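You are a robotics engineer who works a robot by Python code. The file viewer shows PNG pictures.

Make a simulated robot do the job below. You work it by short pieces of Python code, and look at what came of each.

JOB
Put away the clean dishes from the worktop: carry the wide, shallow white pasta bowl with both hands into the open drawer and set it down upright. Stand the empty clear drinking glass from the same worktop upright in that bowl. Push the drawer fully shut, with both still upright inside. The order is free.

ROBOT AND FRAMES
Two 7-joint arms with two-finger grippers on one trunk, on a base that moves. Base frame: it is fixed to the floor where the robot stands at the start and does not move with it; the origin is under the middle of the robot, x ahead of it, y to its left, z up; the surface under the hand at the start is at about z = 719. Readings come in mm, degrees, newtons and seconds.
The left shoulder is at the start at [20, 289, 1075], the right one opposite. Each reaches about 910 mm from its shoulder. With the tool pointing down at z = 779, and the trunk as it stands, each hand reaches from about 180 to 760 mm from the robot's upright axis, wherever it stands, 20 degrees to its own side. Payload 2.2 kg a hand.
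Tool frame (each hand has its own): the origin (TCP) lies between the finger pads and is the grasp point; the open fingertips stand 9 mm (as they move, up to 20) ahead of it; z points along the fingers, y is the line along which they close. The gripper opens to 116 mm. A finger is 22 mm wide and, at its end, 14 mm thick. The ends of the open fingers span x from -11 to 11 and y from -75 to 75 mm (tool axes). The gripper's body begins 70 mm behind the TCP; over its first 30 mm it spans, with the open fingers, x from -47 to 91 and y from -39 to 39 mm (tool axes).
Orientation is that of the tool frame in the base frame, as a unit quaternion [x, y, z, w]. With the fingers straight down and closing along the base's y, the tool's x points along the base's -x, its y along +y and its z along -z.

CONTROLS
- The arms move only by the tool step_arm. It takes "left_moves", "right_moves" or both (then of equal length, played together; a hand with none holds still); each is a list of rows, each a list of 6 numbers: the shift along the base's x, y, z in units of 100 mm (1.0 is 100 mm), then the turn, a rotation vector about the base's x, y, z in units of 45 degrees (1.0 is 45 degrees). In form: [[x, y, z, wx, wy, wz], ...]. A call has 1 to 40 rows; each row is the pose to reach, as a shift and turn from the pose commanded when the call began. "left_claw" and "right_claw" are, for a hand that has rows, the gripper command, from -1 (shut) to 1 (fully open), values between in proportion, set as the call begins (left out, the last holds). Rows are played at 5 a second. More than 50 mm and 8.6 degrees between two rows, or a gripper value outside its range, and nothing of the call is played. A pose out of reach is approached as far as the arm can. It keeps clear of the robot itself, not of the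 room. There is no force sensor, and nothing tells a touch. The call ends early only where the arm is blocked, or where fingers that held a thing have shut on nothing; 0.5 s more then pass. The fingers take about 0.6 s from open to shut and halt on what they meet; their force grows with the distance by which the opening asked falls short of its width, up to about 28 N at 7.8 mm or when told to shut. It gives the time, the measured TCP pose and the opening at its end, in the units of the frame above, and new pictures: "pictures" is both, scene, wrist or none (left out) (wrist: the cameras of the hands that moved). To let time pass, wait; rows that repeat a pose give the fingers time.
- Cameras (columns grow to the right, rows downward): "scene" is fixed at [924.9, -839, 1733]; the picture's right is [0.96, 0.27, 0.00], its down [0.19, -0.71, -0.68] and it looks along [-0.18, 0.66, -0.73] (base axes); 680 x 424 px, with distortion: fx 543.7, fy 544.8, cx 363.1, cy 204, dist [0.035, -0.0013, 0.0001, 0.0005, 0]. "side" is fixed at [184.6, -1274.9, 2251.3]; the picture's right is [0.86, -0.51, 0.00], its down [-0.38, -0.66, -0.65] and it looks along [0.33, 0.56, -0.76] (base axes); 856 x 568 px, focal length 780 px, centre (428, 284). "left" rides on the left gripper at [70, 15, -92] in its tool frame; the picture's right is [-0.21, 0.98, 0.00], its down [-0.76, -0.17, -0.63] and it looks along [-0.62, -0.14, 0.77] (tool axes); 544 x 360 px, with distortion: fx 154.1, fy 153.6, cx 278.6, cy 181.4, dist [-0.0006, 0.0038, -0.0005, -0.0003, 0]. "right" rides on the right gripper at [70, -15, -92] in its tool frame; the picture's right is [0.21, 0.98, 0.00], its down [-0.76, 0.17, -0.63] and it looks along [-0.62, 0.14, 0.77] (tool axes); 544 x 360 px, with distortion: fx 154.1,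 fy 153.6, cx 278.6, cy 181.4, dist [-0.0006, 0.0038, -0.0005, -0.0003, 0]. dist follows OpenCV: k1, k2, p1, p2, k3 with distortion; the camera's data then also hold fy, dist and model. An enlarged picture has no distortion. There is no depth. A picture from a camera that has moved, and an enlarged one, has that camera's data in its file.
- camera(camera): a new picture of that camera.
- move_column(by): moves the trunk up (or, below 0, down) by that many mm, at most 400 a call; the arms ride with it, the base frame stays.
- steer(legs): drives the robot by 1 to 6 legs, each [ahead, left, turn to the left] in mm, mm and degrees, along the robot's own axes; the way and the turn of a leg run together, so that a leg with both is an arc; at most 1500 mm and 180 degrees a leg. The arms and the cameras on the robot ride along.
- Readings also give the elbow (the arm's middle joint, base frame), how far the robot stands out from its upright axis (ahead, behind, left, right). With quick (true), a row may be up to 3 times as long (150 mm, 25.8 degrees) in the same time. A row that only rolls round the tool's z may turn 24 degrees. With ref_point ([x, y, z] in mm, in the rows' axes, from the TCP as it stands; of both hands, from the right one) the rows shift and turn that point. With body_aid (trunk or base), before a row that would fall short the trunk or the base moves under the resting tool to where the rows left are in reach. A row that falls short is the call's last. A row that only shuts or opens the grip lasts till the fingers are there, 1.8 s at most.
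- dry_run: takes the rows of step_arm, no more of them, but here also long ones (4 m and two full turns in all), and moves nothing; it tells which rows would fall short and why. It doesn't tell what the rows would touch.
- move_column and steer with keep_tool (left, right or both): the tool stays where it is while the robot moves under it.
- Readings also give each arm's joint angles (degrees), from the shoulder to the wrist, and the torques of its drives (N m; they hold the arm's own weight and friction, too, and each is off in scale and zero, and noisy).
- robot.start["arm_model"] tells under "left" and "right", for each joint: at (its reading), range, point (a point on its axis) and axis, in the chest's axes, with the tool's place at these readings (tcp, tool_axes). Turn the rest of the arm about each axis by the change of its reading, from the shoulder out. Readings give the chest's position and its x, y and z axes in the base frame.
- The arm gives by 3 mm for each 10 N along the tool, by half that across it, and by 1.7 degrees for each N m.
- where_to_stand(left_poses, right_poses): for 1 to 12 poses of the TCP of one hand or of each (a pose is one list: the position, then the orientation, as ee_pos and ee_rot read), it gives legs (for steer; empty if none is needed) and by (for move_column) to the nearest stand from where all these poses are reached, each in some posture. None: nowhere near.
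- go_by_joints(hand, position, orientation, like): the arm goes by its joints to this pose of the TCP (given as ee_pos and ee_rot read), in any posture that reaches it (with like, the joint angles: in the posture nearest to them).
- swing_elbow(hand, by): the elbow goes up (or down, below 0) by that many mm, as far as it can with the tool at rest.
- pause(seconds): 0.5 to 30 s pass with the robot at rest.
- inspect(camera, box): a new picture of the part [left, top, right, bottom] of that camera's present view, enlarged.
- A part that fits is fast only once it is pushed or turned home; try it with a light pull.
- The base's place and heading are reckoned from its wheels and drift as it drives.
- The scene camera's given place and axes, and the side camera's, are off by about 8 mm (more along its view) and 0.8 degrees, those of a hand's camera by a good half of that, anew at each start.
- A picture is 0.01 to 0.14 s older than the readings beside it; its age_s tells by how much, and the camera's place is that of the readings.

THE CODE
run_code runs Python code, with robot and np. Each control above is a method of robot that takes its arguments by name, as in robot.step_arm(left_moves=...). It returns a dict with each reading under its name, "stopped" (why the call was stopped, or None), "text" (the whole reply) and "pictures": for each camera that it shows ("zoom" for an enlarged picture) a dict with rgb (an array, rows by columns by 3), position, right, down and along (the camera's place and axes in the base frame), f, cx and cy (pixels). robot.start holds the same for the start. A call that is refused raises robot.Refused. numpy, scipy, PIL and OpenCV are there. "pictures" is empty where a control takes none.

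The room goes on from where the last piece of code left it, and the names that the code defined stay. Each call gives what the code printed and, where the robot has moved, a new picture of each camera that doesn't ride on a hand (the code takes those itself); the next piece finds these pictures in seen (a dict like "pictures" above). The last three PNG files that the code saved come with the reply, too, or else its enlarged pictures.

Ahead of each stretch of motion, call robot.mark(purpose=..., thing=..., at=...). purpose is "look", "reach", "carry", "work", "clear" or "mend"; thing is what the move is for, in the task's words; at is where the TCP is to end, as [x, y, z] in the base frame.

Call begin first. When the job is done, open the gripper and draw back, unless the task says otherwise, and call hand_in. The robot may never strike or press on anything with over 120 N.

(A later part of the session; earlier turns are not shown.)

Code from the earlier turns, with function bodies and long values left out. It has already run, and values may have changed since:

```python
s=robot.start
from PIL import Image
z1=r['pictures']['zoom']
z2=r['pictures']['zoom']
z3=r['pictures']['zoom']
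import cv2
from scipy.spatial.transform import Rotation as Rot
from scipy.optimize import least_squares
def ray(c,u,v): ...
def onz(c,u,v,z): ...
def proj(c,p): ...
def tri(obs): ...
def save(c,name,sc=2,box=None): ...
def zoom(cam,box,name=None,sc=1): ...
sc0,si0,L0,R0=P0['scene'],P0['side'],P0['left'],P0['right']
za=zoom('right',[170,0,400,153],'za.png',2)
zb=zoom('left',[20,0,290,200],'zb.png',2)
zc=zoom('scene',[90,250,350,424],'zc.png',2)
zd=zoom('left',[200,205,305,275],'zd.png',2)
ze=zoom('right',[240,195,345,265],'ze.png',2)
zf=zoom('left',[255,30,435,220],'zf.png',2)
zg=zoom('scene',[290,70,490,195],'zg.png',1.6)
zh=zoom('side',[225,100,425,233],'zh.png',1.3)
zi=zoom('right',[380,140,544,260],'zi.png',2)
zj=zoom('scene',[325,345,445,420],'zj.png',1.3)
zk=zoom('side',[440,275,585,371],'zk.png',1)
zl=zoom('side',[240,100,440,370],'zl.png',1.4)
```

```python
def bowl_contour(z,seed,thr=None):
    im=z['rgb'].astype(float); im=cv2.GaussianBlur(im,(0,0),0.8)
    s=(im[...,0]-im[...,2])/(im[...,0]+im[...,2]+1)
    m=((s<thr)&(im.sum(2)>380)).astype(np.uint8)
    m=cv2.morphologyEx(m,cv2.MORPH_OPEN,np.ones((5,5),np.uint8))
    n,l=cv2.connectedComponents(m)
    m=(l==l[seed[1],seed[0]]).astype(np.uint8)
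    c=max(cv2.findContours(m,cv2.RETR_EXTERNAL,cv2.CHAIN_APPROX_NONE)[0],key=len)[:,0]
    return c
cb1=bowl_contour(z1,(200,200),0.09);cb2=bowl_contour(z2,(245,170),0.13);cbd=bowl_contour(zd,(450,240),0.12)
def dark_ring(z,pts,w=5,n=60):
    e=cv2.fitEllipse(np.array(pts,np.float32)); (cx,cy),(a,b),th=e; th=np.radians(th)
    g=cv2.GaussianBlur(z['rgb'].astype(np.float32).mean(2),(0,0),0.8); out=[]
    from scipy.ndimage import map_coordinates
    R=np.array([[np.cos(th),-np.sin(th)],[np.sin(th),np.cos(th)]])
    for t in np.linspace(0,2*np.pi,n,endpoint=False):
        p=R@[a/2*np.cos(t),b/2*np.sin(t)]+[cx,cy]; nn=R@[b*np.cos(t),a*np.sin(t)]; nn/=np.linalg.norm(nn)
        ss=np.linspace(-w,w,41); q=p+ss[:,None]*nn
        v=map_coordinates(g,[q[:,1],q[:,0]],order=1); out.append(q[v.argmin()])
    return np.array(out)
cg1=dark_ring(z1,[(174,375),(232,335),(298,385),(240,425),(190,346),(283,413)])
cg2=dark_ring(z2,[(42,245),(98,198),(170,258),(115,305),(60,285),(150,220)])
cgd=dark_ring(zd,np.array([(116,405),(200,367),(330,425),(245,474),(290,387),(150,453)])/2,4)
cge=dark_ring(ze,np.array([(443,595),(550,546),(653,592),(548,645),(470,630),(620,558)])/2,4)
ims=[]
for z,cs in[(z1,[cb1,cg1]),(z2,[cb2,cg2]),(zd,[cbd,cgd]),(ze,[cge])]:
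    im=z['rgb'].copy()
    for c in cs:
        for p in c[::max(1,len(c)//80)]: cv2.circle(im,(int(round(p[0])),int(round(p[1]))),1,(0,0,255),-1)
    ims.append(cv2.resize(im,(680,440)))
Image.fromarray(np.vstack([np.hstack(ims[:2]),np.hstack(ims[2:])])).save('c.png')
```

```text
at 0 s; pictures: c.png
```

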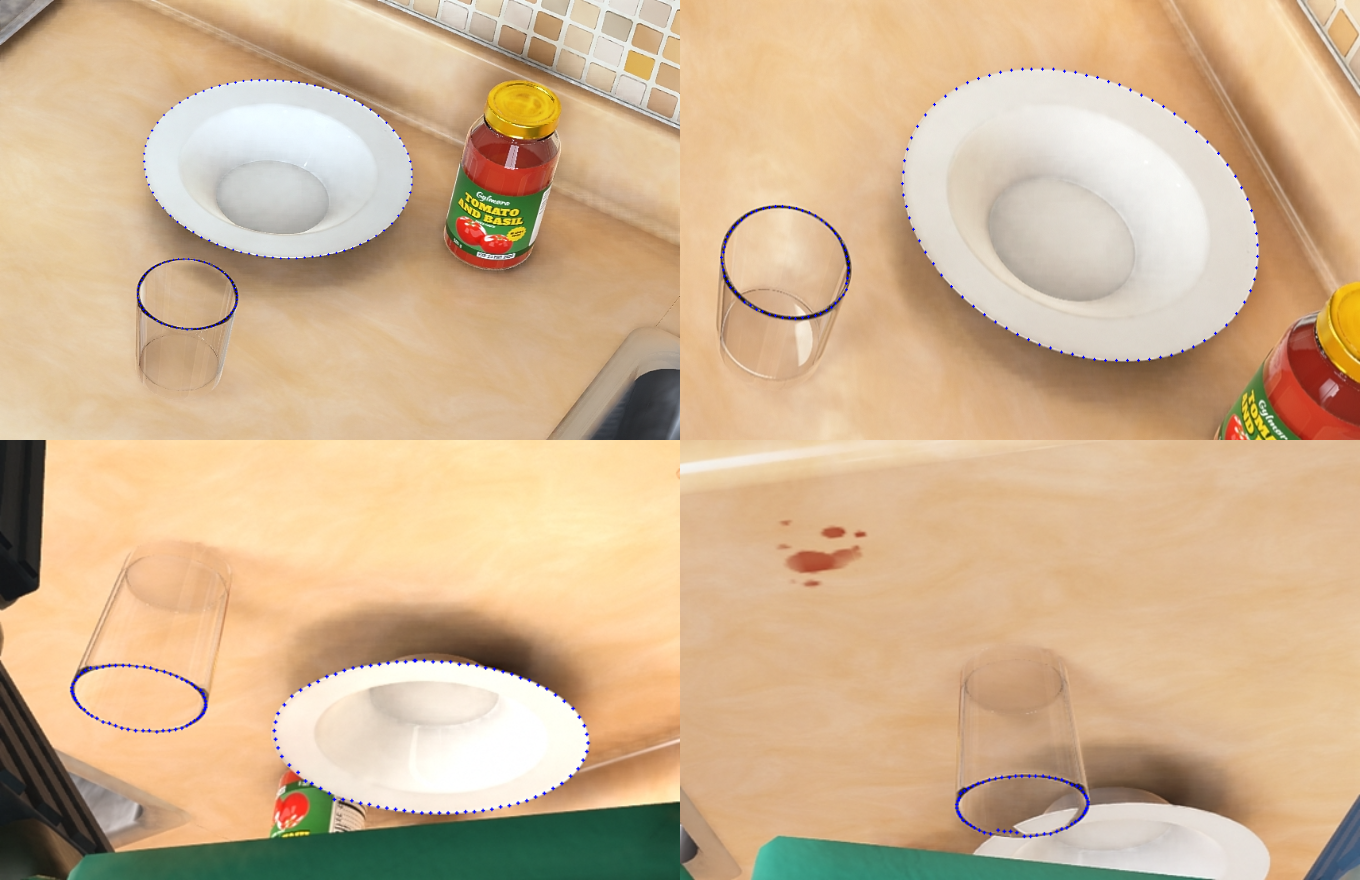

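```python
for z in(z1,z3,zh,zk,zl,si0): z['cam']='side'
for z in(z2,zc,zg,zj,sc0): z['cam']='scene'
for z in(zb,zd,zf,L0): z['cam']='left'
for z in(za,ze,zi,R0): z['cam']='right'
CN=['scene','side','left','right']
def corr(c,d):
    # d: translation(3, cam axes), rotation(3, deg, cam axes)
    M=np.stack([c['right'],c['down'],c['along']],1)
    M2=M@Rot.from_rotvec(np.radians(d[3:6])).as_matrix()
    o=dict(c);o['position']=c['position']+M@d[:3];o['right'],o['down'],o['along']=M2.T
    return o
def S(z,u,v,s): return (z,(u+.5)/s-.5,(v+.5)/s-.5)
pts={
'A':[S(zj,314,259,1.3),S(zk,369,301,1),S(ze,245,150,2)],
'B':[S(zj,323,193,1.3),S(zk,343,274,1),S(ze,289,153,2)],
'C':[S(zj,530,341,1.3),S(zk,492,258,1),S(ze,210,233,2)],
'D':[S(zj,267,374,1.3),S(zk,404,358,1),S(ze,168,134,2)],
'spoon':[S(zg,778,477,1.6),S(zh,985,398,1.3),S(zf,401,682,2),S(zi,117,620,2)],
'knob':[S(zg,775,50,1.6),S(zh,603,86,1.3),S(zi,567,633,2)],
'dfl_L':[S(zc,391,316,2),S(za,789,208,2)],
'dfl_R':[S(zb,330,415,2),S(za,228,346,2)],
'dtop_L':[S(zc,338,204,2),S(zb,412,132,2),S(za,845,193,2)],
'dtop_R':[S(zb,238,445,2),S(za,175,357,2)],
'front_L':[S(zc,246,99,2),S(zb,313,36,2),S(za,950,80,2),S(z3,152,258,1)],
'front_R':[S(zb,129,455,2),S(za,63,312,2),S(z3,447,477,1)],
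}
circ={'bowl':[(z1,cb1[::20]),(z2,cb2[::20]),(zd,cbd[::14])],'glass':[(z1,cg1[::2]),(z2,cg2[::2]),(zd,cgd[::2]),(ze,cge[::2])]}
def circ_res(c,uv,cc):
    fx=c['f'];d=((uv[:,0:1]-c['cx'])/fx)*c['right']+((uv[:,1:2]-c['cy'])/c.get('fy',fx))*c['down']+c['along']
    p=c['position']+d*((cc[2]-c['position'][2])/d[:,2:3])
    a=np.arctan2(p[:,1]-cc[1],p[:,0]-cc[0])
    def q(a): return proj(c,np.stack([cc[0]+cc[3]*np.cos(a),cc[1]+cc[3]*np.sin(a),0*a+cc[2]],1))
    q0=q(a);t=q(a+1e-3)-q0;t/=np.linalg.norm(t,axis=1,keepdims=True)
    return (uv-q0)[:,0]*t[:,1]-(uv-q0)[:,1]*t[:,0]
names=list(pts)
x0=np.r_[np.zeros(24),np.concatenate([tri(pts[k])[0] for k in names]),[1118,-240,985,105],[944,-352,1024,38]]
def res(x):
    D={n:x[6*i:6*i+6] for i,n in enumerate(CN)};r=[]
    for n in CN:
        sg=np.array([5,5,8,.5,.5,.5])*(1 if n in('scene','side') else .55); r+=list(D[n]/sg)
    for i,k in enumerate(names):
        p=x[24+3*i:27+3*i]
        for c,u,v in pts[k]:
            r+=list((proj(corr(c,D[c['cam']]),p)[0]-[u,v])/(1.5 if len(k)==1 else 2.5))
    o=24+3*len(names)
    for j,k in enumerate(circ):
        for c,uv in circ[k]: r+=list(circ_res(corr(c,D[c['cam']]),uv.astype(float),x[o+4*j:o+4*j+4])/2.5)
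    return np.array(r)
sol=least_squares(res,x0,loss='soft_l1');x=sol.x
cov=np.linalg.inv(sol.jac.T@sol.jac);sd=np.sqrt(np.diag(cov))
np.set_printoptions(precision=2,suppress=True)
DC={n:x[6*i:6*i+6] for i,n in enumerate(CN)};print(DC,sol.cost)
for i,k in enumerate(names): print(k,x[24+3*i:27+3*i],sd[24+3*i:27+3*i])
print(x[-8:],sd[-8:])
def C(z): return corr(z,DC[z['cam']])
```

```text
{'scene': array([ -0.76,  -6.63, -12.04,   0.3 ,  -0.3 ,   0.17]), 'side': array([ 0.74, -0.81,  6.89,  0.11, -0.78, -0.4 ]), 'left': array([ 0.83,  0.49,  6.06,  0.29,  0.  , -0.11]), 'right': array([-0.85, -1.93, -2.65,  0.07, -0.28,  0.09])} 15.657713307386906
A [ 821.64 -460.11  913.52] [3.8  3.16 4.49]
B [ 819.71 -445.05  914.01] [3.81 3.13 4.51]
C [ 871.37 -465.89  913.66] [3.99 3.26 4.5 ]
D [ 818.68 -487.82  913.41] [3.77 3.23 4.47]
spoon [834.62  14.66 982.03] [4.8  4.09 5.3 ]
knob [781.31 292.39 986.55] [5.43 6.4  6.19]
dfl_L [ 330.27 -348.6   727.8 ] [4.48 4.31 9.55]
dfl_R [ 465.83 -666.37  719.91] [4.21 6.21 9.84]
dtop_L [ 327.58 -345.42  809.  ] [3.86 3.15 6.14]
dtop_R [ 464.9  -668.53  806.98] [3.93 5.61 8.04]
front_L [ 293.06 -333.99  854.33] [3.7  3.01 5.44]
front_R [ 449.99 -703.18  851.51] [3.52 4.15 5.5 ]
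[1120.27 -195.45  958.3   114.26  938.54 -322.88 1004.39   38.66] [5.67 3.35 4.78 0.78 4.37 2.94 4.3  0.31]
at 0 s; pictures: none, as the robot has not moved
```

```python
np.set_printoptions(precision=1,suppress=True)
PT={k:x[24+3*i:27+3*i].copy() for i,k in enumerate(names)}; BOWL=x[-8:-4].copy(); GLASS=x[-4:].copy()
# counter edge direction
e=[onz(C(sc0),303.5,105,905),onz(C(sc0),318,270,905),onz(C(sc0),332,423,905)]
print(e, np.degrees(np.arctan2(e[2][0]-e[0][0],-(e[2][1]-e[0][1]))))
e2=[onz(C(si0),365,282,876),onz(C(si0),830,567,876)];print(e2,np.degrees(np.arctan2(e2[1][0]-e2[0][0],-(e2[1][1]-e2[0][1]))))
a=onz(C(zc),391/2,316/2,719);b=onz(C(zc),1166/2,232/2,719);print(a,b,np.degrees(np.arctan2(b[1]-a[1],b[0]-a[0])))
TH=np.radians(23.0)
def W2K(p): p=np.array(p,float);return np.array([p[0]*np.cos(TH)+p[1]*np.sin(TH),-p[0]*np.sin(TH)+p[1]*np.cos(TH),p[2]])
def K2W(p): p=np.array(p,float);return np.array([p[0]*np.cos(TH)-p[1]*np.sin(TH),p[0]*np.sin(TH)+p[1]*np.cos(TH),p[2]])
for k in PT: print(k,W2K(PT[k]))
print('bowl',W2K(BOWL[:3]),'glass',W2K(GLASS[:3]))
print('edge',[W2K(p) for p in e+e2])
zm=zoom('side',[420,0,780,240],'zm.png',1.3)
zn=zoom('scene',[440,0,680,424],'zn.png',1.5)
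zo=zoom('side',[0,330,360,568],'zo.png',1.3)
```

```text
[array([468.5, 215. , 905. ]), array([ 671.9, -269.1,  905. ]), array([ 785.8, -537.1,  905. ])] 22.87177099888659
[array([ 633., -172.,  876.]), array([ 1047.6, -1170. ,   876. ])] 22.557010153721553
[ 325.4 -344.9  719. ] [ 644.9 -211.8  719. ] 22.62397616696019
A [ 576.5 -744.6  913.5]
B [ 580.7 -730.   914. ]
C [ 620.1 -769.3  913.7]
D [ 563.  -768.9  913.4]
spoon [ 774.  -312.6  982. ]
knob [833.4 -36.1 986.6]
dfl_L [ 167.8 -449.9  727.8]
dfl_R [ 168.4 -795.4  719.9]
dtop_L [ 166.6 -446.   809. ]
dtop_R [ 166.7 -797.   807. ]
front_L [ 139.3 -421.9  854.3]
front_R [ 139.5 -823.1  851.5]
bowl [ 954.8 -617.6  958.3] glass [ 737.8 -663.9 1004.4]
edge [array([515.3,  14.9, 905. ]), array([ 513.3, -510.2,  905. ]), array([ 513.5, -801.4,  905. ]), array([ 515.5, -405.7,  876. ]), array([  507.2, -1486.4,   876. ])]
at 0 s; pictures: zm.png, zn.png, zo.png
```

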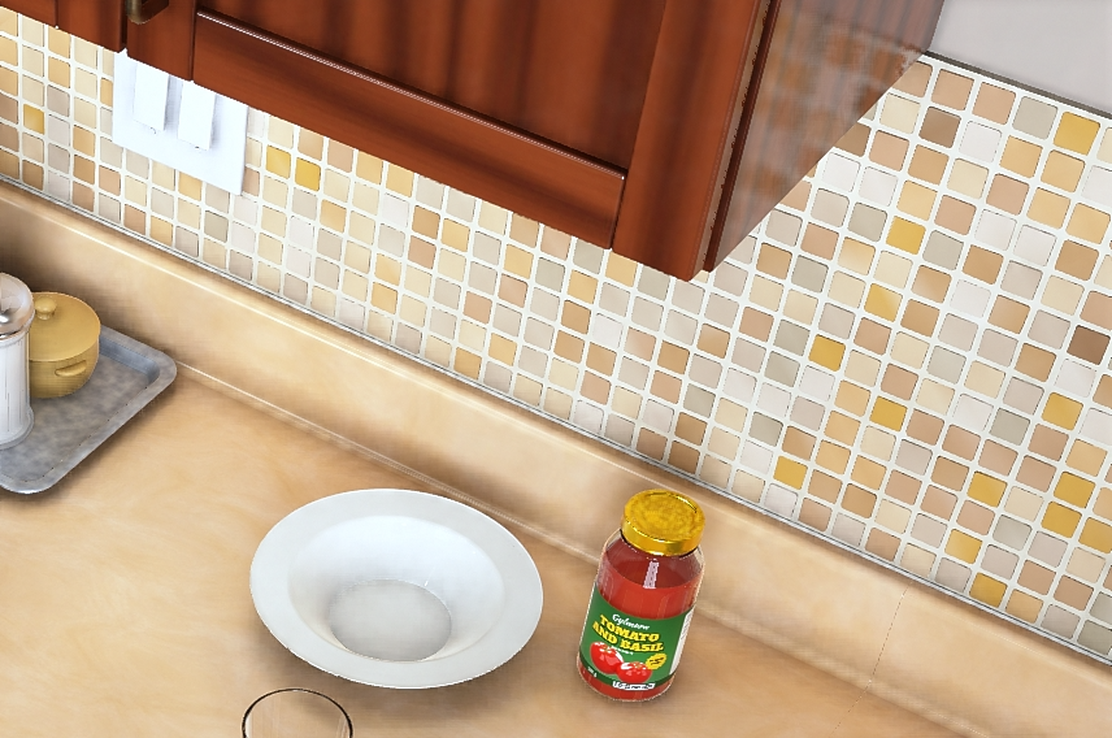

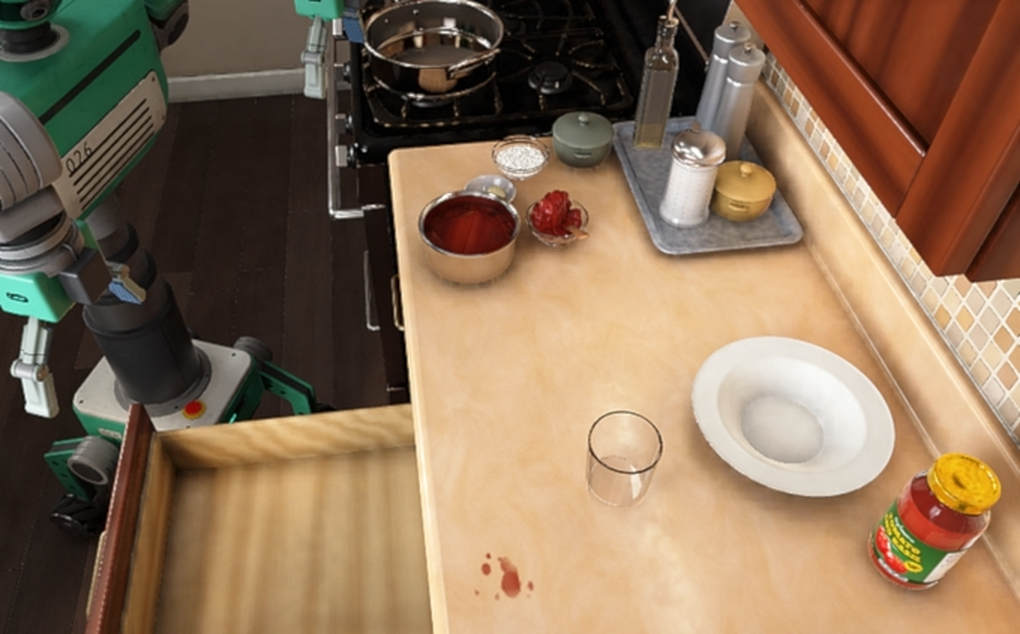

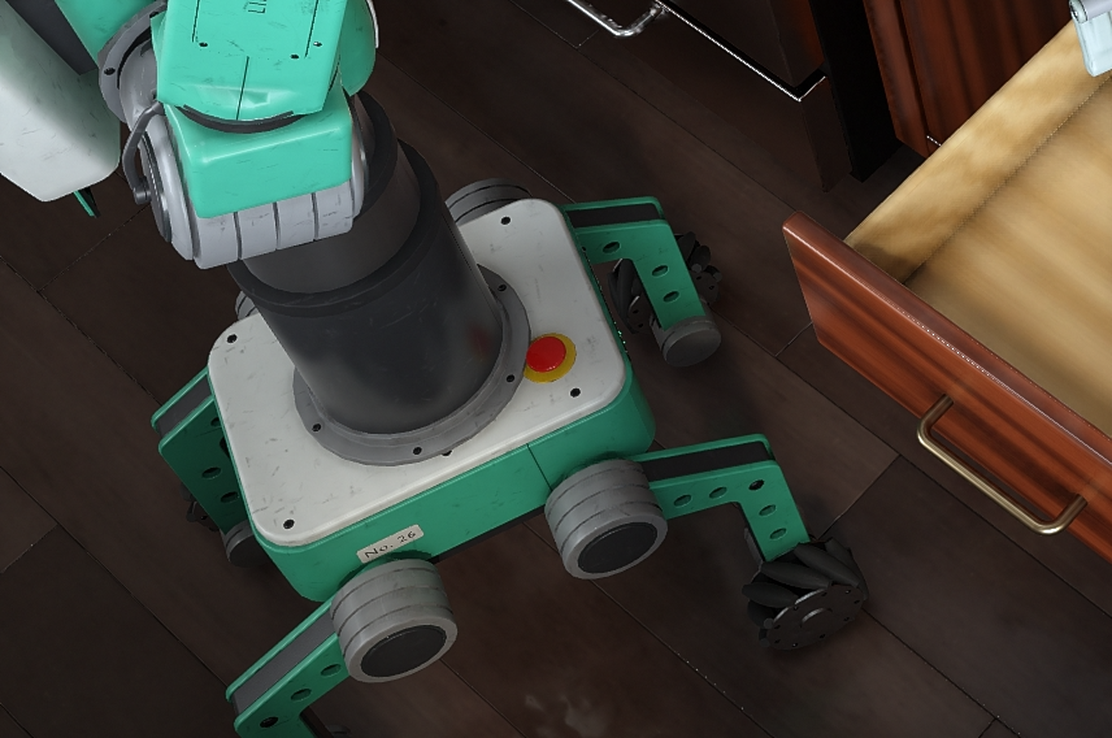

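```python
zm['cam']='side';zn['cam']='scene';zo['cam']='side'
TH=np.radians(22.8)
def T(obs): 
    p,e=tri([(C(c),u,v) for c,u,v in obs]);return W2K(p),e
def Z(o,z): return W2K(onz(C(o[0]),o[1],o[2],z))
print('cab corner',T([S(zm,688,281,1.3),S(zn,937,276,1.5)]))
print('cab stile',T([S(zm,611,250,1.3),S(zn,895,218,1.5)]))
print('jar lid',T([S(zm,664,515,1.3),S(zn,967,479,1.5)]))
print('splash foot',Z(S(zm,200,375,1.3),914),Z(S(zm,862,700,1.3),914))
print('handle L',T([S(za,575,95,2),S(z3,239,392,1)]),'R',T([S(za,358,160,2),S(z3,318,451,1)]))
print('tray',Z(S(zn,660,252,1.5),930),Z(S(zn,802,240,1.5),930))
print('sugar top',T([S(zn,700,145,1.5),(si0,416,97)]))
print('pot',T([S(zg,361,428,1.6),S(zh,655,545,1.3),S(zf,361,518,2)]))
for k in PT: print(k,W2K(PT[k]))
print('bowl',W2K(BOWL[:3]),'glass',W2K(GLASS[:3]))
print('front bottom R', [ (zz,Z((z3,450,541),zz)) for zz in (690,700,710)])
print('wheel FR',onz(C(zo),815/1.3,615/1.3,60),'FL',onz(C(zo),690/1.3,345/1.3,60))
print('cab face',Z((z3,672,208),808))
# bowl profile
def fitcirc(obs,c0,fixc=None):
    def f(p):
        cc=p if fixc is None else np.r_[fixc,p]
        return np.concatenate([circ_res(C(c),np.array(uv,float),cc) for c,uv in obs])
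    s=least_squares(f,c0);return s.x,np.abs(s.fun).max()
print('inner rim',fitcirc([(z1,[(226,205),(340,133),(476,225),(355,303)]),(z2,[(267,175),(360,100),(529,225),(420,306)]),(zd,np.array([(502,482),(690,393),(877,490),(690,574)])/2)],[950,85],BOWL[:2]))
print('floor',fitcirc([(z1,[(273,253),(340,207),(414,258)]),(z2,[(308,215),(365,168),(455,243),(400,289)]),(zd,np.array([(592,410),(695,465),(797,420)])/2)],[920,50],BOWL[:2]))
print('glass floor',fitcirc([(z1,[(176,468),(226,432),(275,470),(228,505)]),(z2,[(42,320),(85,278),(95,364)]),(zd,np.array([(202,220),(275,187),(364,245),(300,281)])/2),(ze,np.array([(456,402),(535,357),(613,400),(540,445)])/2)],[920,35],GLASS[:2]))
print('glass base',fitcirc([(zd,np.array([(207,187),(280,164),(371,212)])/2),(ze,np.array([(452,375),(535,334),(620,375)])/2)],[914,35],GLASS[:2]))
print('bowl foot',fitcirc([(zd,np.array([(635,357),(690,347),(760,360)])/2),(ze,np.array([(600,592),(695,565),(778,588)])/2)],[914,50],BOWL[:2]))
```

```text
cab corner (array([ 830.1, -832.9, 1410.7]), [0.0, 0.0])
cab stile (array([ 828.1, -783.5, 1412.5]), [0.3, 0.3])
jar lid (array([1027.9, -786.5, 1071.9]), [0.0, 0.0])
splash foot [1127.8 -310.   914. ] [1108.4 -949.4  914. ]
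handle L (array([ 107.3, -566.6,  774.7]), [0.2, 0.2]) R (array([ 109.2, -677.6,  775.4]), [1.0, 1.0])
tray [ 892.9 -300.2  930. ] [1106.9 -303.   930. ]
sugar top (array([ 959.3, -209.5, 1047.9]), [0.9, 0.9])
pot (array([ 619.1, -252.8,  975. ]), [1.5, 3.2, 4.5])
A [ 579.1 -742.6  913.5]
B [ 583.2 -727.9  914. ]
C [ 622.7 -767.2  913.7]
D [ 565.7 -767.   913.4]
spoon [ 775.1 -309.9  982. ]
knob [833.6 -33.2 986.6]
dfl_L [ 169.4 -449.3  727.8]
dfl_R [ 171.2 -794.8  719.9]
dtop_L [ 168.1 -445.4  809. ]
dtop_R [ 169.5 -796.4  807. ]
front_L [ 140.7 -421.5  854.3]
front_R [ 142.3 -822.6  851.5]
bowl [ 957.  -614.3  958.3] glass [ 740.1 -661.3 1004.4]
front bottom R [(690, array([ 142.7, -819.8,  690. ])), (700, array([ 139.7, -822.5,  700. ])), (710, array([ 136.8, -825.2,  710. ]))]
wheel FR [ 219.9 -216.7   60. ] FL [215.8 114.2  60. ]
cab face [ 557.7 -810.7  808. ]
inner rim (array([956.2,  84.6]), np.float64(2.0451534235511852))
floor (array([920.3,  48.8]), np.float64(2.610141272509127))
glass floor (array([924.,  32.]), np.float64(2.8929227567354214))
glass base (array([916. ,  35.1]), np.float64(1.9845125544967752))
bowl foot (array([915.3,  50.3]), np.float64(0.7517233571236506))
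at 0 s; pictures: none, as the robot has not moved
```

```python
zp=zoom('scene',[0,60,260,300],'zp.png',1.6);zp['cam']='scene'
zq=zoom('side',[0,130,230,480],'zq.png',1.4);zq['cam']='side'
zr=zoom('side',[265,235,410,360],'zr.png',1.4);zr['cam']='side'
```

```text
at 0 s; pictures: zp.png, zq.png, zr.png
```

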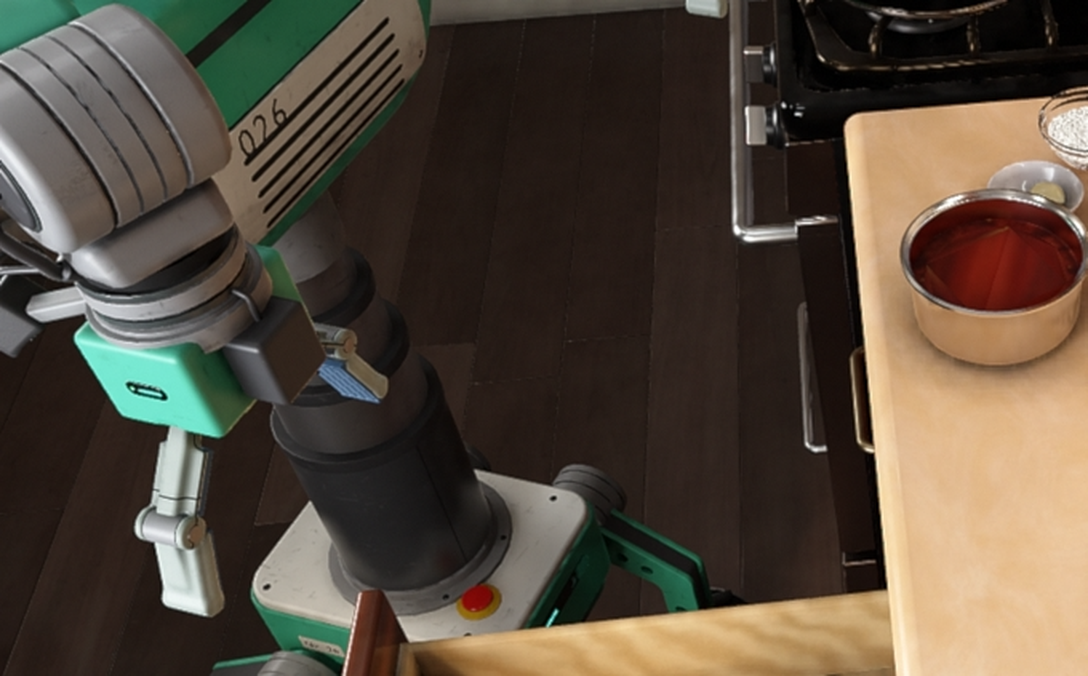

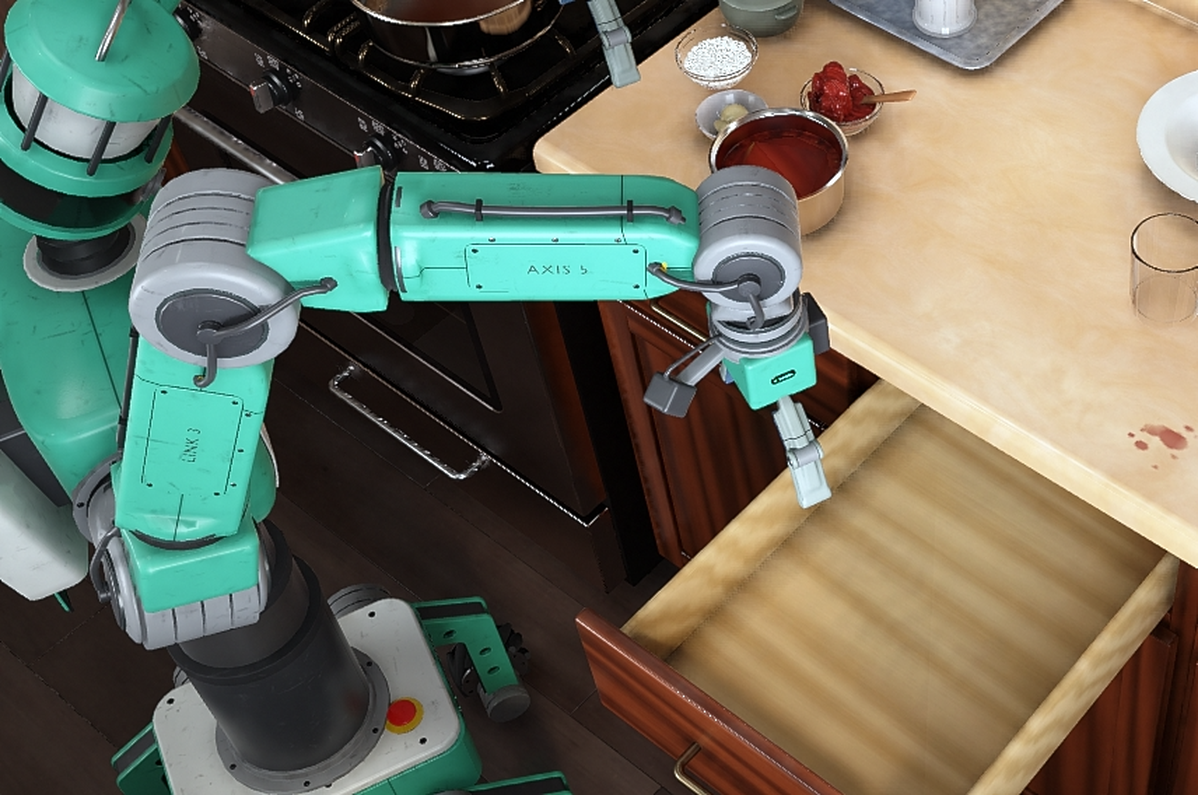

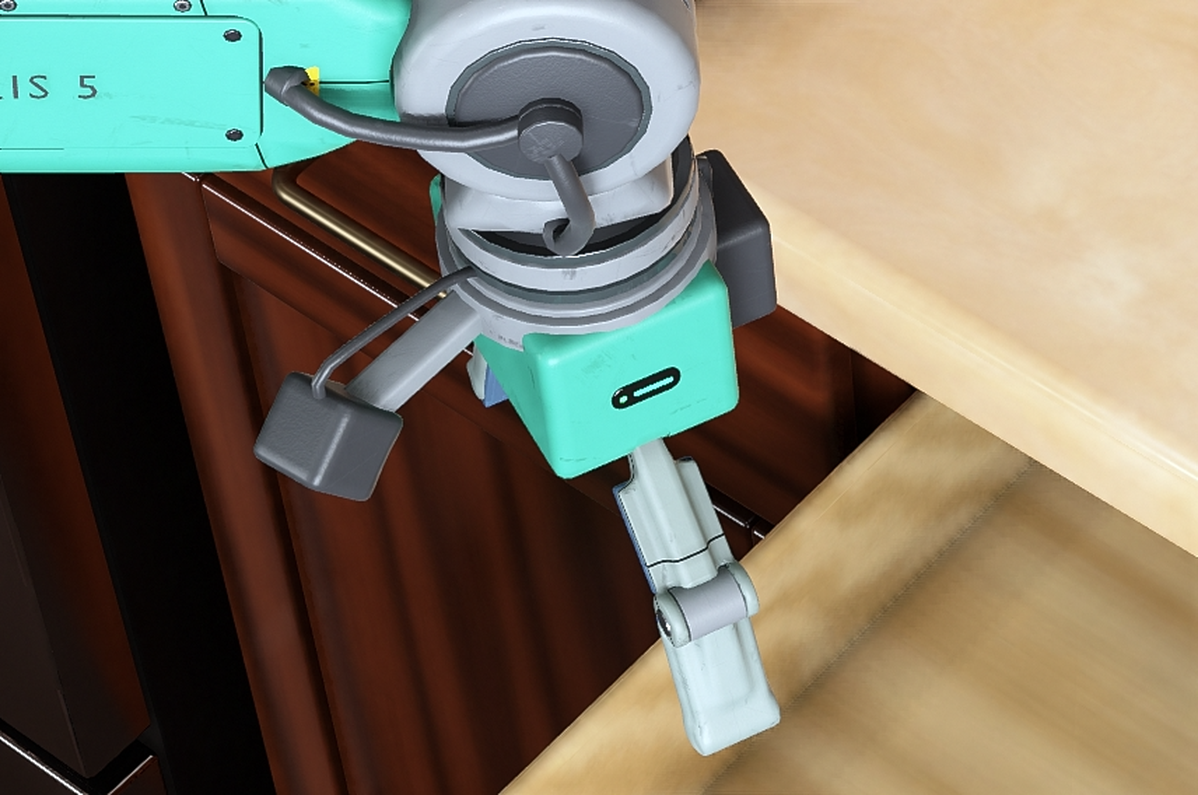

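```python
def toolview(c,pos,quat,xplane,name,yr=(-100,100),zr=(-110,40),sc=6):
    Rm=Rot.from_quat(quat).as_matrix()
    ys=np.arange(yr[0],yr[1],1/sc);zs=np.arange(zr[0],zr[1],1/sc)
    Y,Zz=np.meshgrid(ys,zs);Pt=np.stack([0*Y+xplane,Y,Zz],-1).reshape(-1,3)
    Pw=Pt@Rm.T+np.array(pos);uv=proj(c,Pw);uv[(Pw-c['position'])@c['along']<1]=-10
    uv=uv.reshape(len(zs),len(ys),2).astype(np.float32)
    im=cv2.remap(c['rgb'],uv[...,0],uv[...,1],cv2.INTER_CUBIC).copy()
    for y in range(yr[0],yr[1],10):
        X=int((y-yr[0])*sc);cv2.line(im,(X,0),(X,im.shape[0]),(255,255,0) if y%50==0 else (160,160,160),1);cv2.putText(im,str(y),(X+2,12),0,.4,(255,255,255))
    for z in range(zr[0],zr[1],10):
        Yy=int((z-zr[0])*sc);cv2.line(im,(0,Yy),(im.shape[1],Yy),(255,255,0) if z%50==0 else (160,160,160),1);cv2.putText(im,str(z),(2,Yy-2),0,.4,(255,255,255))
    Image.fromarray(im).save(name)
toolview(C(R0),s['right_ee_pos'],s['right_ee_rot'],11,'t1.png')
toolview(C(L0),s['left_ee_pos'],s['left_ee_rot'],11,'t2.png')
# column silhouette
def axdist(o):
    p,d=ray(C(o[0]),o[1],o[2]);t=-(p[:2]@d[:2])/(d[:2]@d[:2]);q=p+t*d;return q,np.linalg.norm(q[:2])
for uv in [(330,190),(345,240),(372,275),(405,330),(440,385),(490,510),(273,425),(338,555)]:
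    print(uv,axdist(S(zp,*uv,1.6)))
for uv in [(270,247),(405,100),(425,55)]:
    p,d=ray(C(zp),*S(zp,*uv,1.6)[1:]);print(uv,[p+d*(xx-p[0])/d[0] for xx in(60,90,120)])
```

```text
(330, 190) (array([ 39.5,  39.6, 878.6]), np.float64(55.96023110574123))
(345, 240) (array([ 36. ,  36.4, 822. ]), np.float64(51.24348464604347))
(372, 275) (array([ 43.4,  43.2, 774.8]), np.float64(61.27471662511509))
(405, 330) (array([ 50. ,  49.1, 699. ]), np.float64(70.03415373458247))
(440, 385) (array([ 58.5,  56.4, 616.4]), np.float64(81.31707450564177))
(490, 510) (array([ 58.7,  56.5, 415.5]), np.float64(81.48588808749291))
(273, 425) (array([-47.4, -58.9, 646.8]), np.float64(75.62321801313703))
(338, 555) (array([-49.2, -61.3, 443.9]), np.float64(78.57770240301858))
(270, 247) [array([ 60. , -66.6, 904.8]), array([ 90. , -93.5, 934. ]), array([ 120. , -120.4,  963.2])]
(405, 100) [array([ 60. , 147. , 905.4]), array([ 90. , 112.7, 934.6]), array([120. ,  78.4, 963.7])]
(425, 55) [array([ 60. , 193.1, 924.4]), array([ 90. , 157.2, 952.9]), array([120. , 121.2, 981.5])]
at 0 s; pictures: t1.png, t2.png
```

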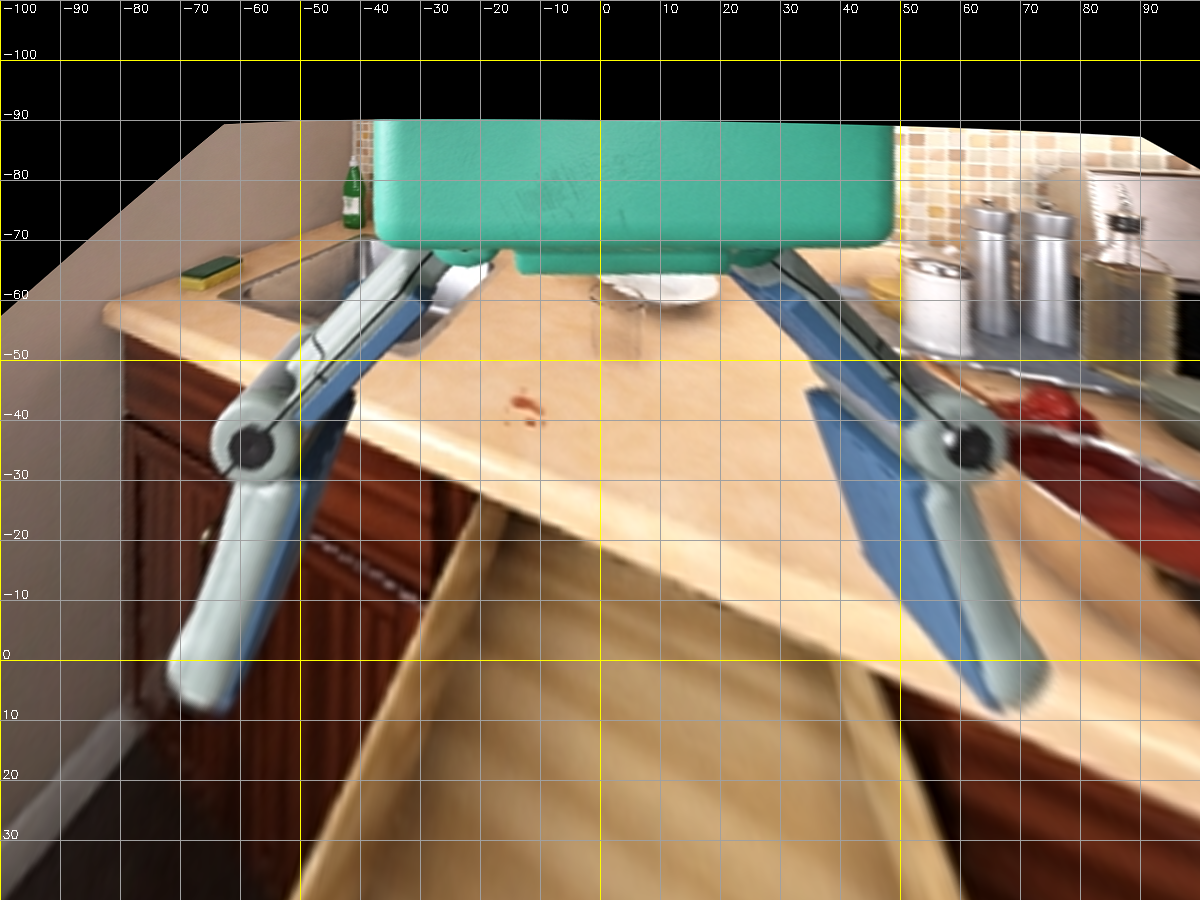

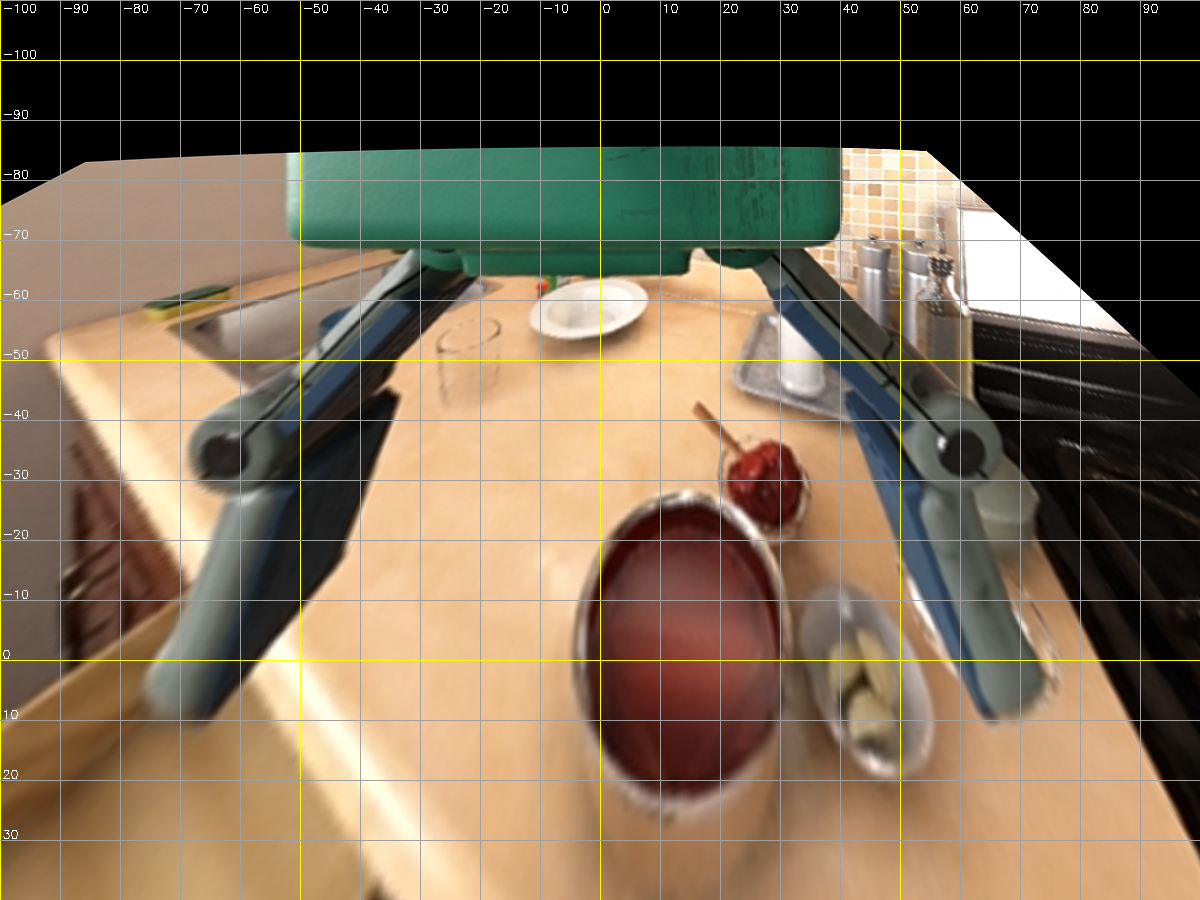

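```python
def enh(z,name,sc,lo,hi):
    im=np.clip((z['rgb'].astype(float)-lo)/(hi-lo),0,1)*255
    im=Image.fromarray(im.astype(np.uint8));im.resize((int(im.width*sc),int(im.height*sc)),Image.LANCZOS).save(name)
zs1=zoom('side',[478,145,620,239]);zs1['cam']='side'
zs2=zoom('scene',[490,222,660,335]);zs2['cam']='scene'
zs3=zoom('left',[222,222,312,282]);zs3['cam']='left'
enh(zs1,'e1.png',1.5,150,255);enh(zs2,'e2.png',2,150,255);enh(zs3,'e3.png',2.5,190,255)
for nm,c,uvs in[('side',si0,[(0,400),(0,567),(200,567),(430,567)]),('scene',sc0,[(0,200),(0,423),(100,423)]),('right',R0,[(90,0),(200,0),(280,0),(360,0)])]:
    print(nm,[W2K(onz(C(c),u,v,0)) for u,v in uvs])
```

```text
side [array([-94.1, 769.5,   0. ]), array([-418.4,  264.1,    0. ]), array([ -64.3, -196.5,    0. ]), array([ 341.5, -724.4,    0. ])]
scene [array([-856.5,  733.8,   -0. ]), array([-536.1, -293.1,    0. ]), array([-225.3, -338.3,    0. ])]
right [array([ -242.4, -1569.1,     0. ]), array([-144.6, -986.3,    0. ]), array([ -65.7, -557.6,    0. ]), array([  16.7, -130. ,    0. ])]
at 0 s; pictures: e1.png, e2.png, e3.png
```

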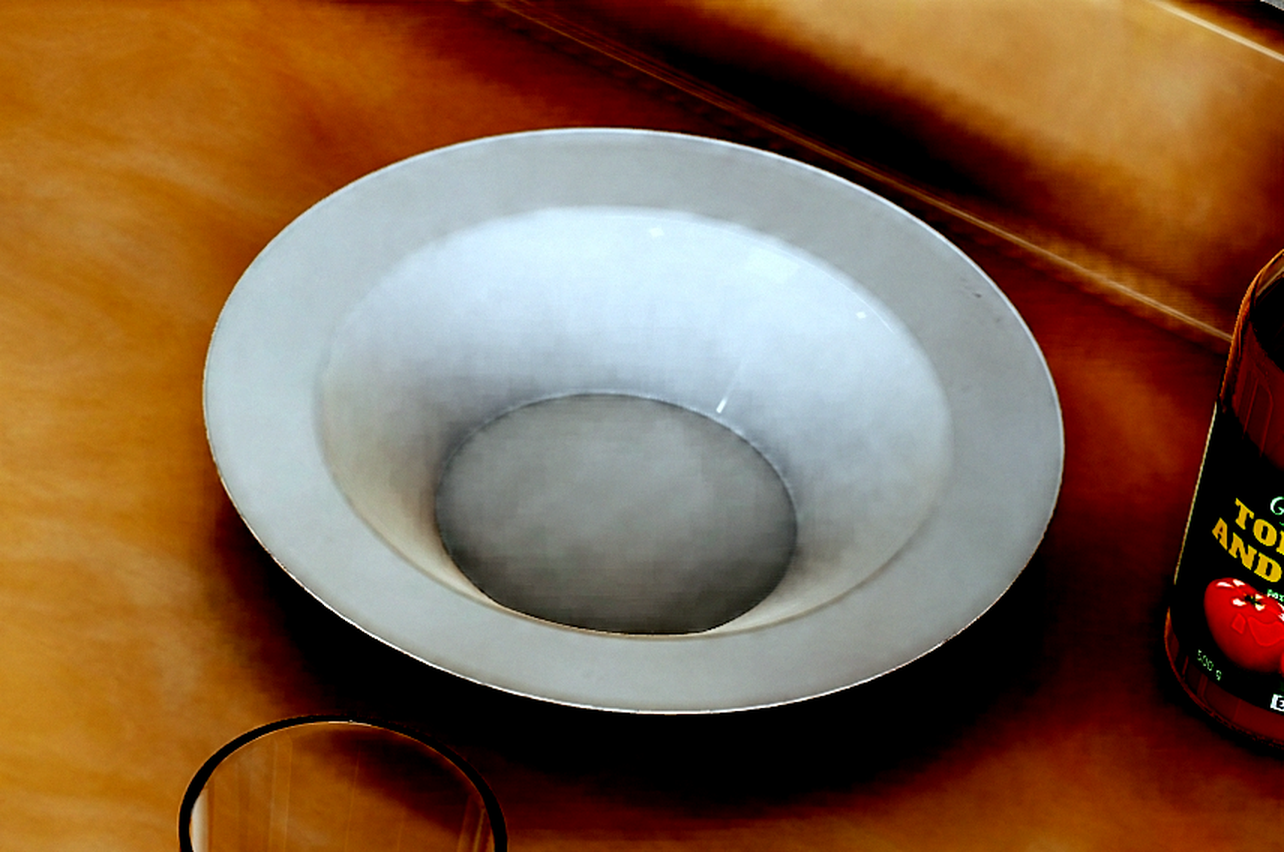

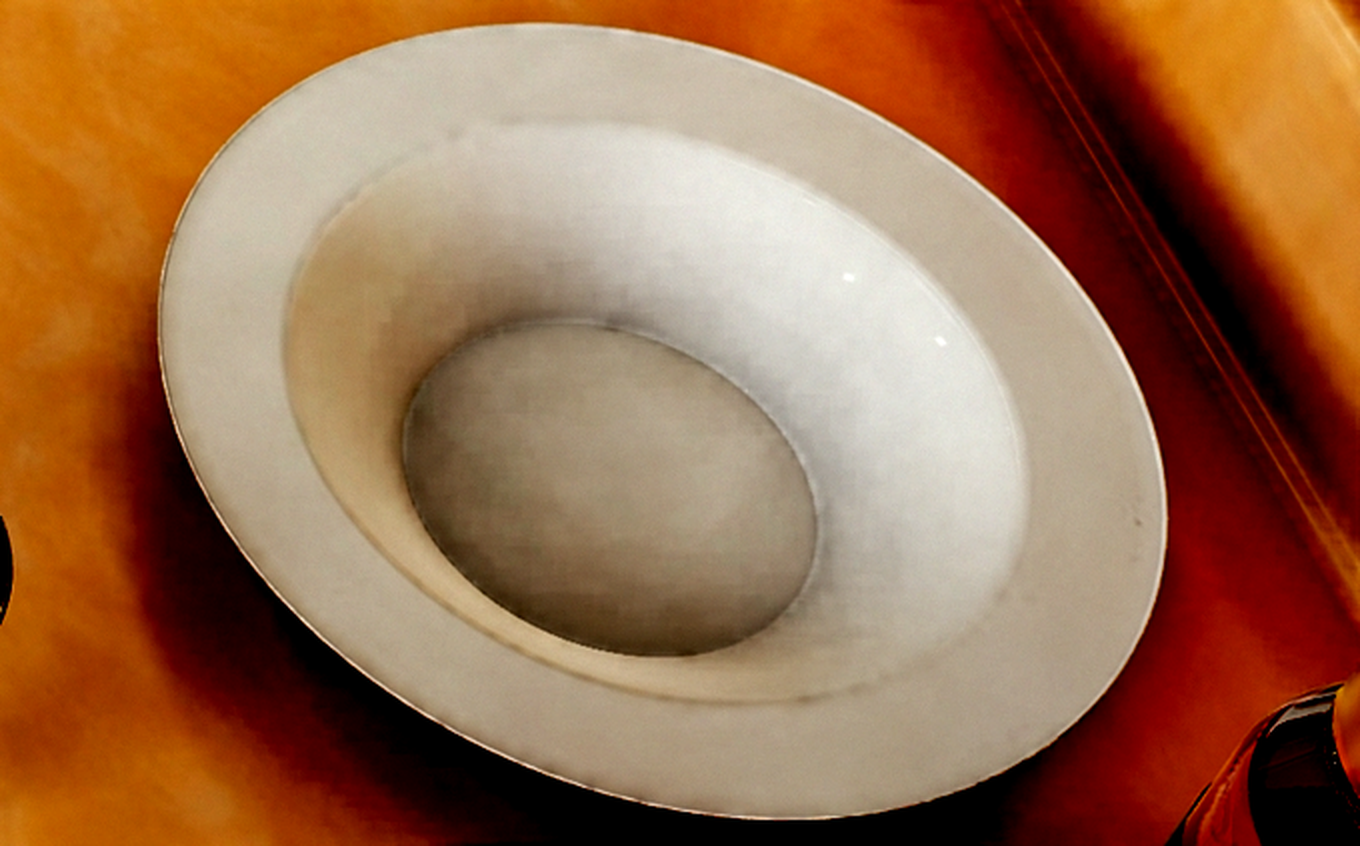

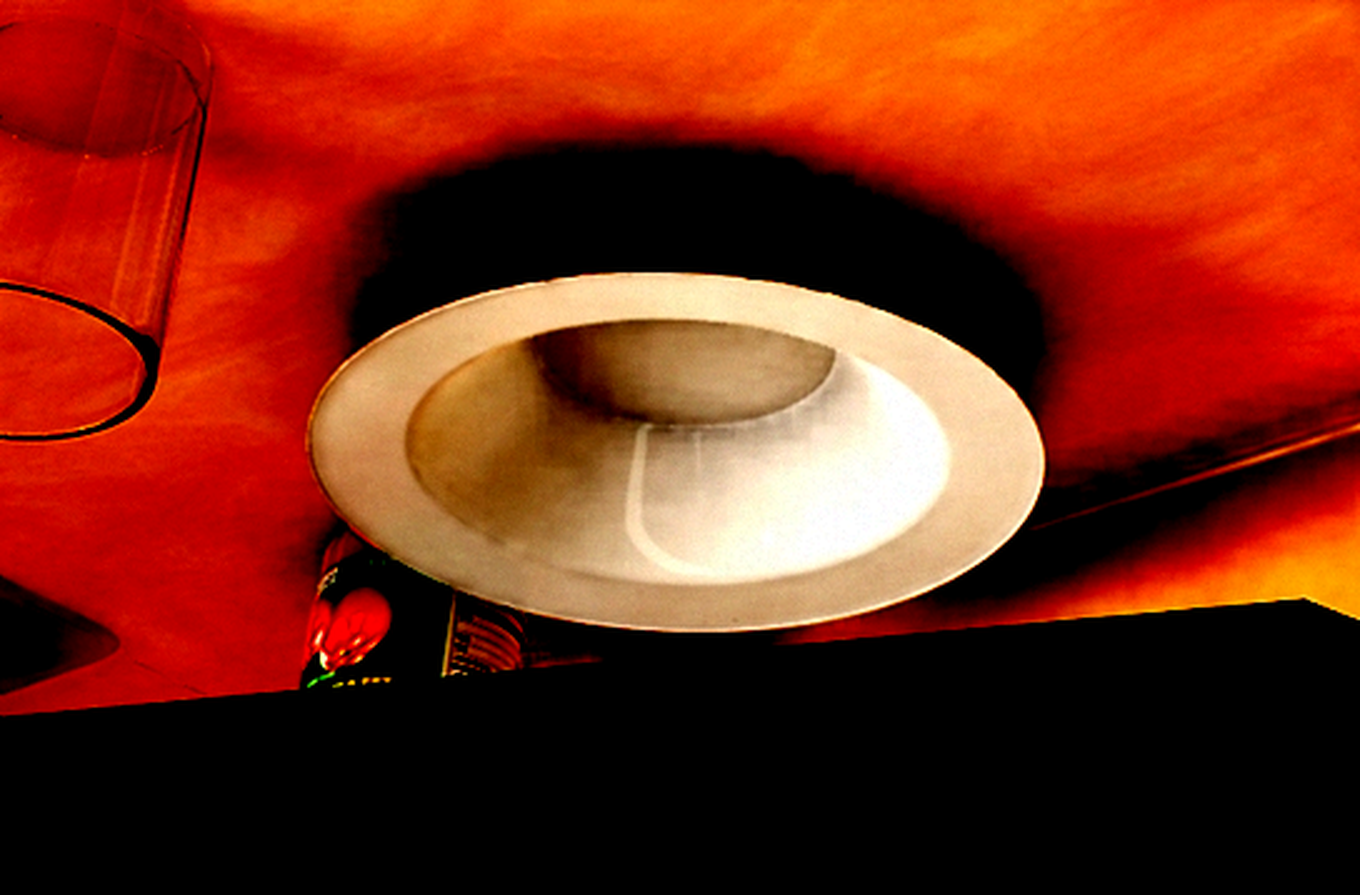

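```python
AM=robot.start['arm_model']
def fk(h,q):
    m=AM[h];Rm=np.eye(3);t=np.zeros(3);pts_=[]
    for i in range(7):
        p=np.array(m['point'][i]);a=np.array(m['axis'][i]);a=a/np.linalg.norm(a)
        pts_.append(Rm@p+t)
        Ri=Rot.from_rotvec(a*np.radians(q[i]-m['at'][i])).as_matrix()
        t=Rm@(p-Ri@p)+t;Rm=Rm@Ri
    return Rm@np.array(m['tcp'])+t,Rm@np.array(m['tool_axes']).T,np.array(pts_)
for e in(2,10,20,30,40,60,120,135,144):
    q=np.array(AM['left']['at']);q[3]=e;p=fk('left',q)[2];print(e,np.linalg.norm(p[5]-p[1]).round(1),end='; ')
Rz=lambda d:Rot.from_euler('z',d,degrees=True).as_matrix()
THD=22.8
def rim_pose(side,cen,zrim,phi,alpha,gamma,rin=74.5,dx=2.):
    # in K frame. side +1 left, -1 right
    xp=Rz(phi)@[1,0,0];er=side*(Rz(phi)@[0,1,0]);ez=np.array([0,0,1.])
    a=np.radians(alpha);g=np.radians(gamma)
    z0=-np.cos(a)*er-np.sin(a)*ez;c=np.sin(a)*er-np.cos(a)*ez
    z=np.cos(g)*z0+np.sin(g)*xp;y=side*c;xx=np.cross(y,z)
    o=np.array([cen[0],cen[1],zrim])
    pin=o+rin*er+dx*xp+(-2.8-(84-rin))*ez;pout=o+114.2*er-2*ez
    w=(pout-pin)@c
    tcp=pin+w/2*c-19.5*z-10.5*xx
    return tcp,np.stack([xx,y,z],1),w,(pout-tcp)@np.stack([xx,y,z],1)
def shoulder(h,st,zc=1074):
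    return Rz(st[2])@np.array(AM[h]['point'][1])+[st[0],st[1],zc]+Rz(st[2])@[4,-3,0]
BK=W2K(BOWL[:3]);GK=W2K(GLASS[:3])
print()
print(rim_pose(1,BK,BK[2],0,64,30))
for st in[(230,-325,0),(215,-325,-5),(200,-325,-10),(187,-325,-15),(178,-322,-20)]:
  for phi in(0,-5,-10,-15):
    o=[]
    for h,sd_ in(('left',1),('right',-1)):
        for g in range(0,70):
            p,Rm,w,_=rim_pose(sd_,BK,BK[2],phi,64,g)
            if np.linalg.norm(p-207.6*Rm[:,2]-shoulder(h,st))<682:break
        o.append(g)
    print(st,phi,o)
```

```text
2 701.0; 10 702.8; 20 700.2; 30 692.4; 40 679.2; 60 637.6; 120 404.8; 135 326.6; 144 277.0; 
(array([ 958.3, -516.1,  959.1]), array([[-0.9,  0. ,  0.5],
       [-0.2,  0.9, -0.4],
       [-0.4, -0.4, -0.8]]), np.float64(31.166900826149444), array([-1.1, 15.6, -4.6]))
(230, -325, 0) 0 [54, 17]
(230, -325, 0) -5 [56, 13]
(230, -325, 0) -10 [58, 9]
(230, -325, 0) -15 [62, 5]
(215, -325, -5) 0 [47, 27]
(215, -325, -5) -5 [49, 23]
(215, -325, -5) -10 [52, 19]
(215, -325, -5) -15 [56, 14]
(200, -325, -10) 0 [41, 38]
(200, -325, -10) -5 [43, 33]
(200, -325, -10) -10 [47, 29]
(200, -325, -10) -15 [50, 25]
(187, -325, -15) 0 [35, 50]
(187, -325, -15) -5 [38, 44]
(187, -325, -15) -10 [41, 40]
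(187, -325, -15) -15 [45, 35]
(178, -322, -20) 0 [29, 63]
(178, -322, -20) -5 [32, 57]
(178, -322, -20) -10 [35, 51]
(178, -322, -20) -15 [39, 46]
at 0 s; pictures: none, as the robot has not moved
```

```python
def onu(o,u):
    p,d=ray(C(o[0]),o[1],o[2]);p=W2K(p);d=W2K(d);return p+d*(u-p[0])/d[0]
def ony(o,y):
    p,d=ray(C(o[0]),o[1],o[2]);return p+d*(y-p[1])/d[1]
print('neighbour handle feet',T([S(zi,116,115,2),S(zf,284,340,2)]),T([S(zi,322,84,2),S(zf,408,255,2)]))
print('neighbour handle corners',T([S(zi,133,72,2),S(zf,268,303,2)]),T([S(zi,335,42,2),S(zf,382,216,2)]))
print('door bottom corner',T([S(zo,897,139,1.3),S(zf,420,112,2),S(za,970,481,2)]))
print('door bottom',onu(S(zo,897,139,1.3),540),onu((z3,632,486),540),onu((z3,650,500),540))
zw=zoom('side',[170,440,312,534],'zw.png',1.2);zw['cam']='side'
zx=zoom('left',[205,0,325,60],'zx.png',2);zx['cam']='left'
```

```text
neighbour handle feet (array([ 535.7, -264.1,  779.6]), [0.8, 0.8]) (array([ 538.5, -143. ,  777. ]), [1.9, 1.9])
neighbour handle corners (array([ 505.4, -258.9,  776.7]), [1.0, 1.0]) (array([ 504.6, -148. ,  779.7]), [0.7, 0.7])
door bottom corner (array([530.4,  -6.4, 124.5]), [3.0, 3.4, 2.3])
door bottom [540.   11.7  92.4] [ 540.  -821.8  112.9] [ 540.  -853.7  108.7]
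at 0 s; pictures: zw.png, zx.png
```

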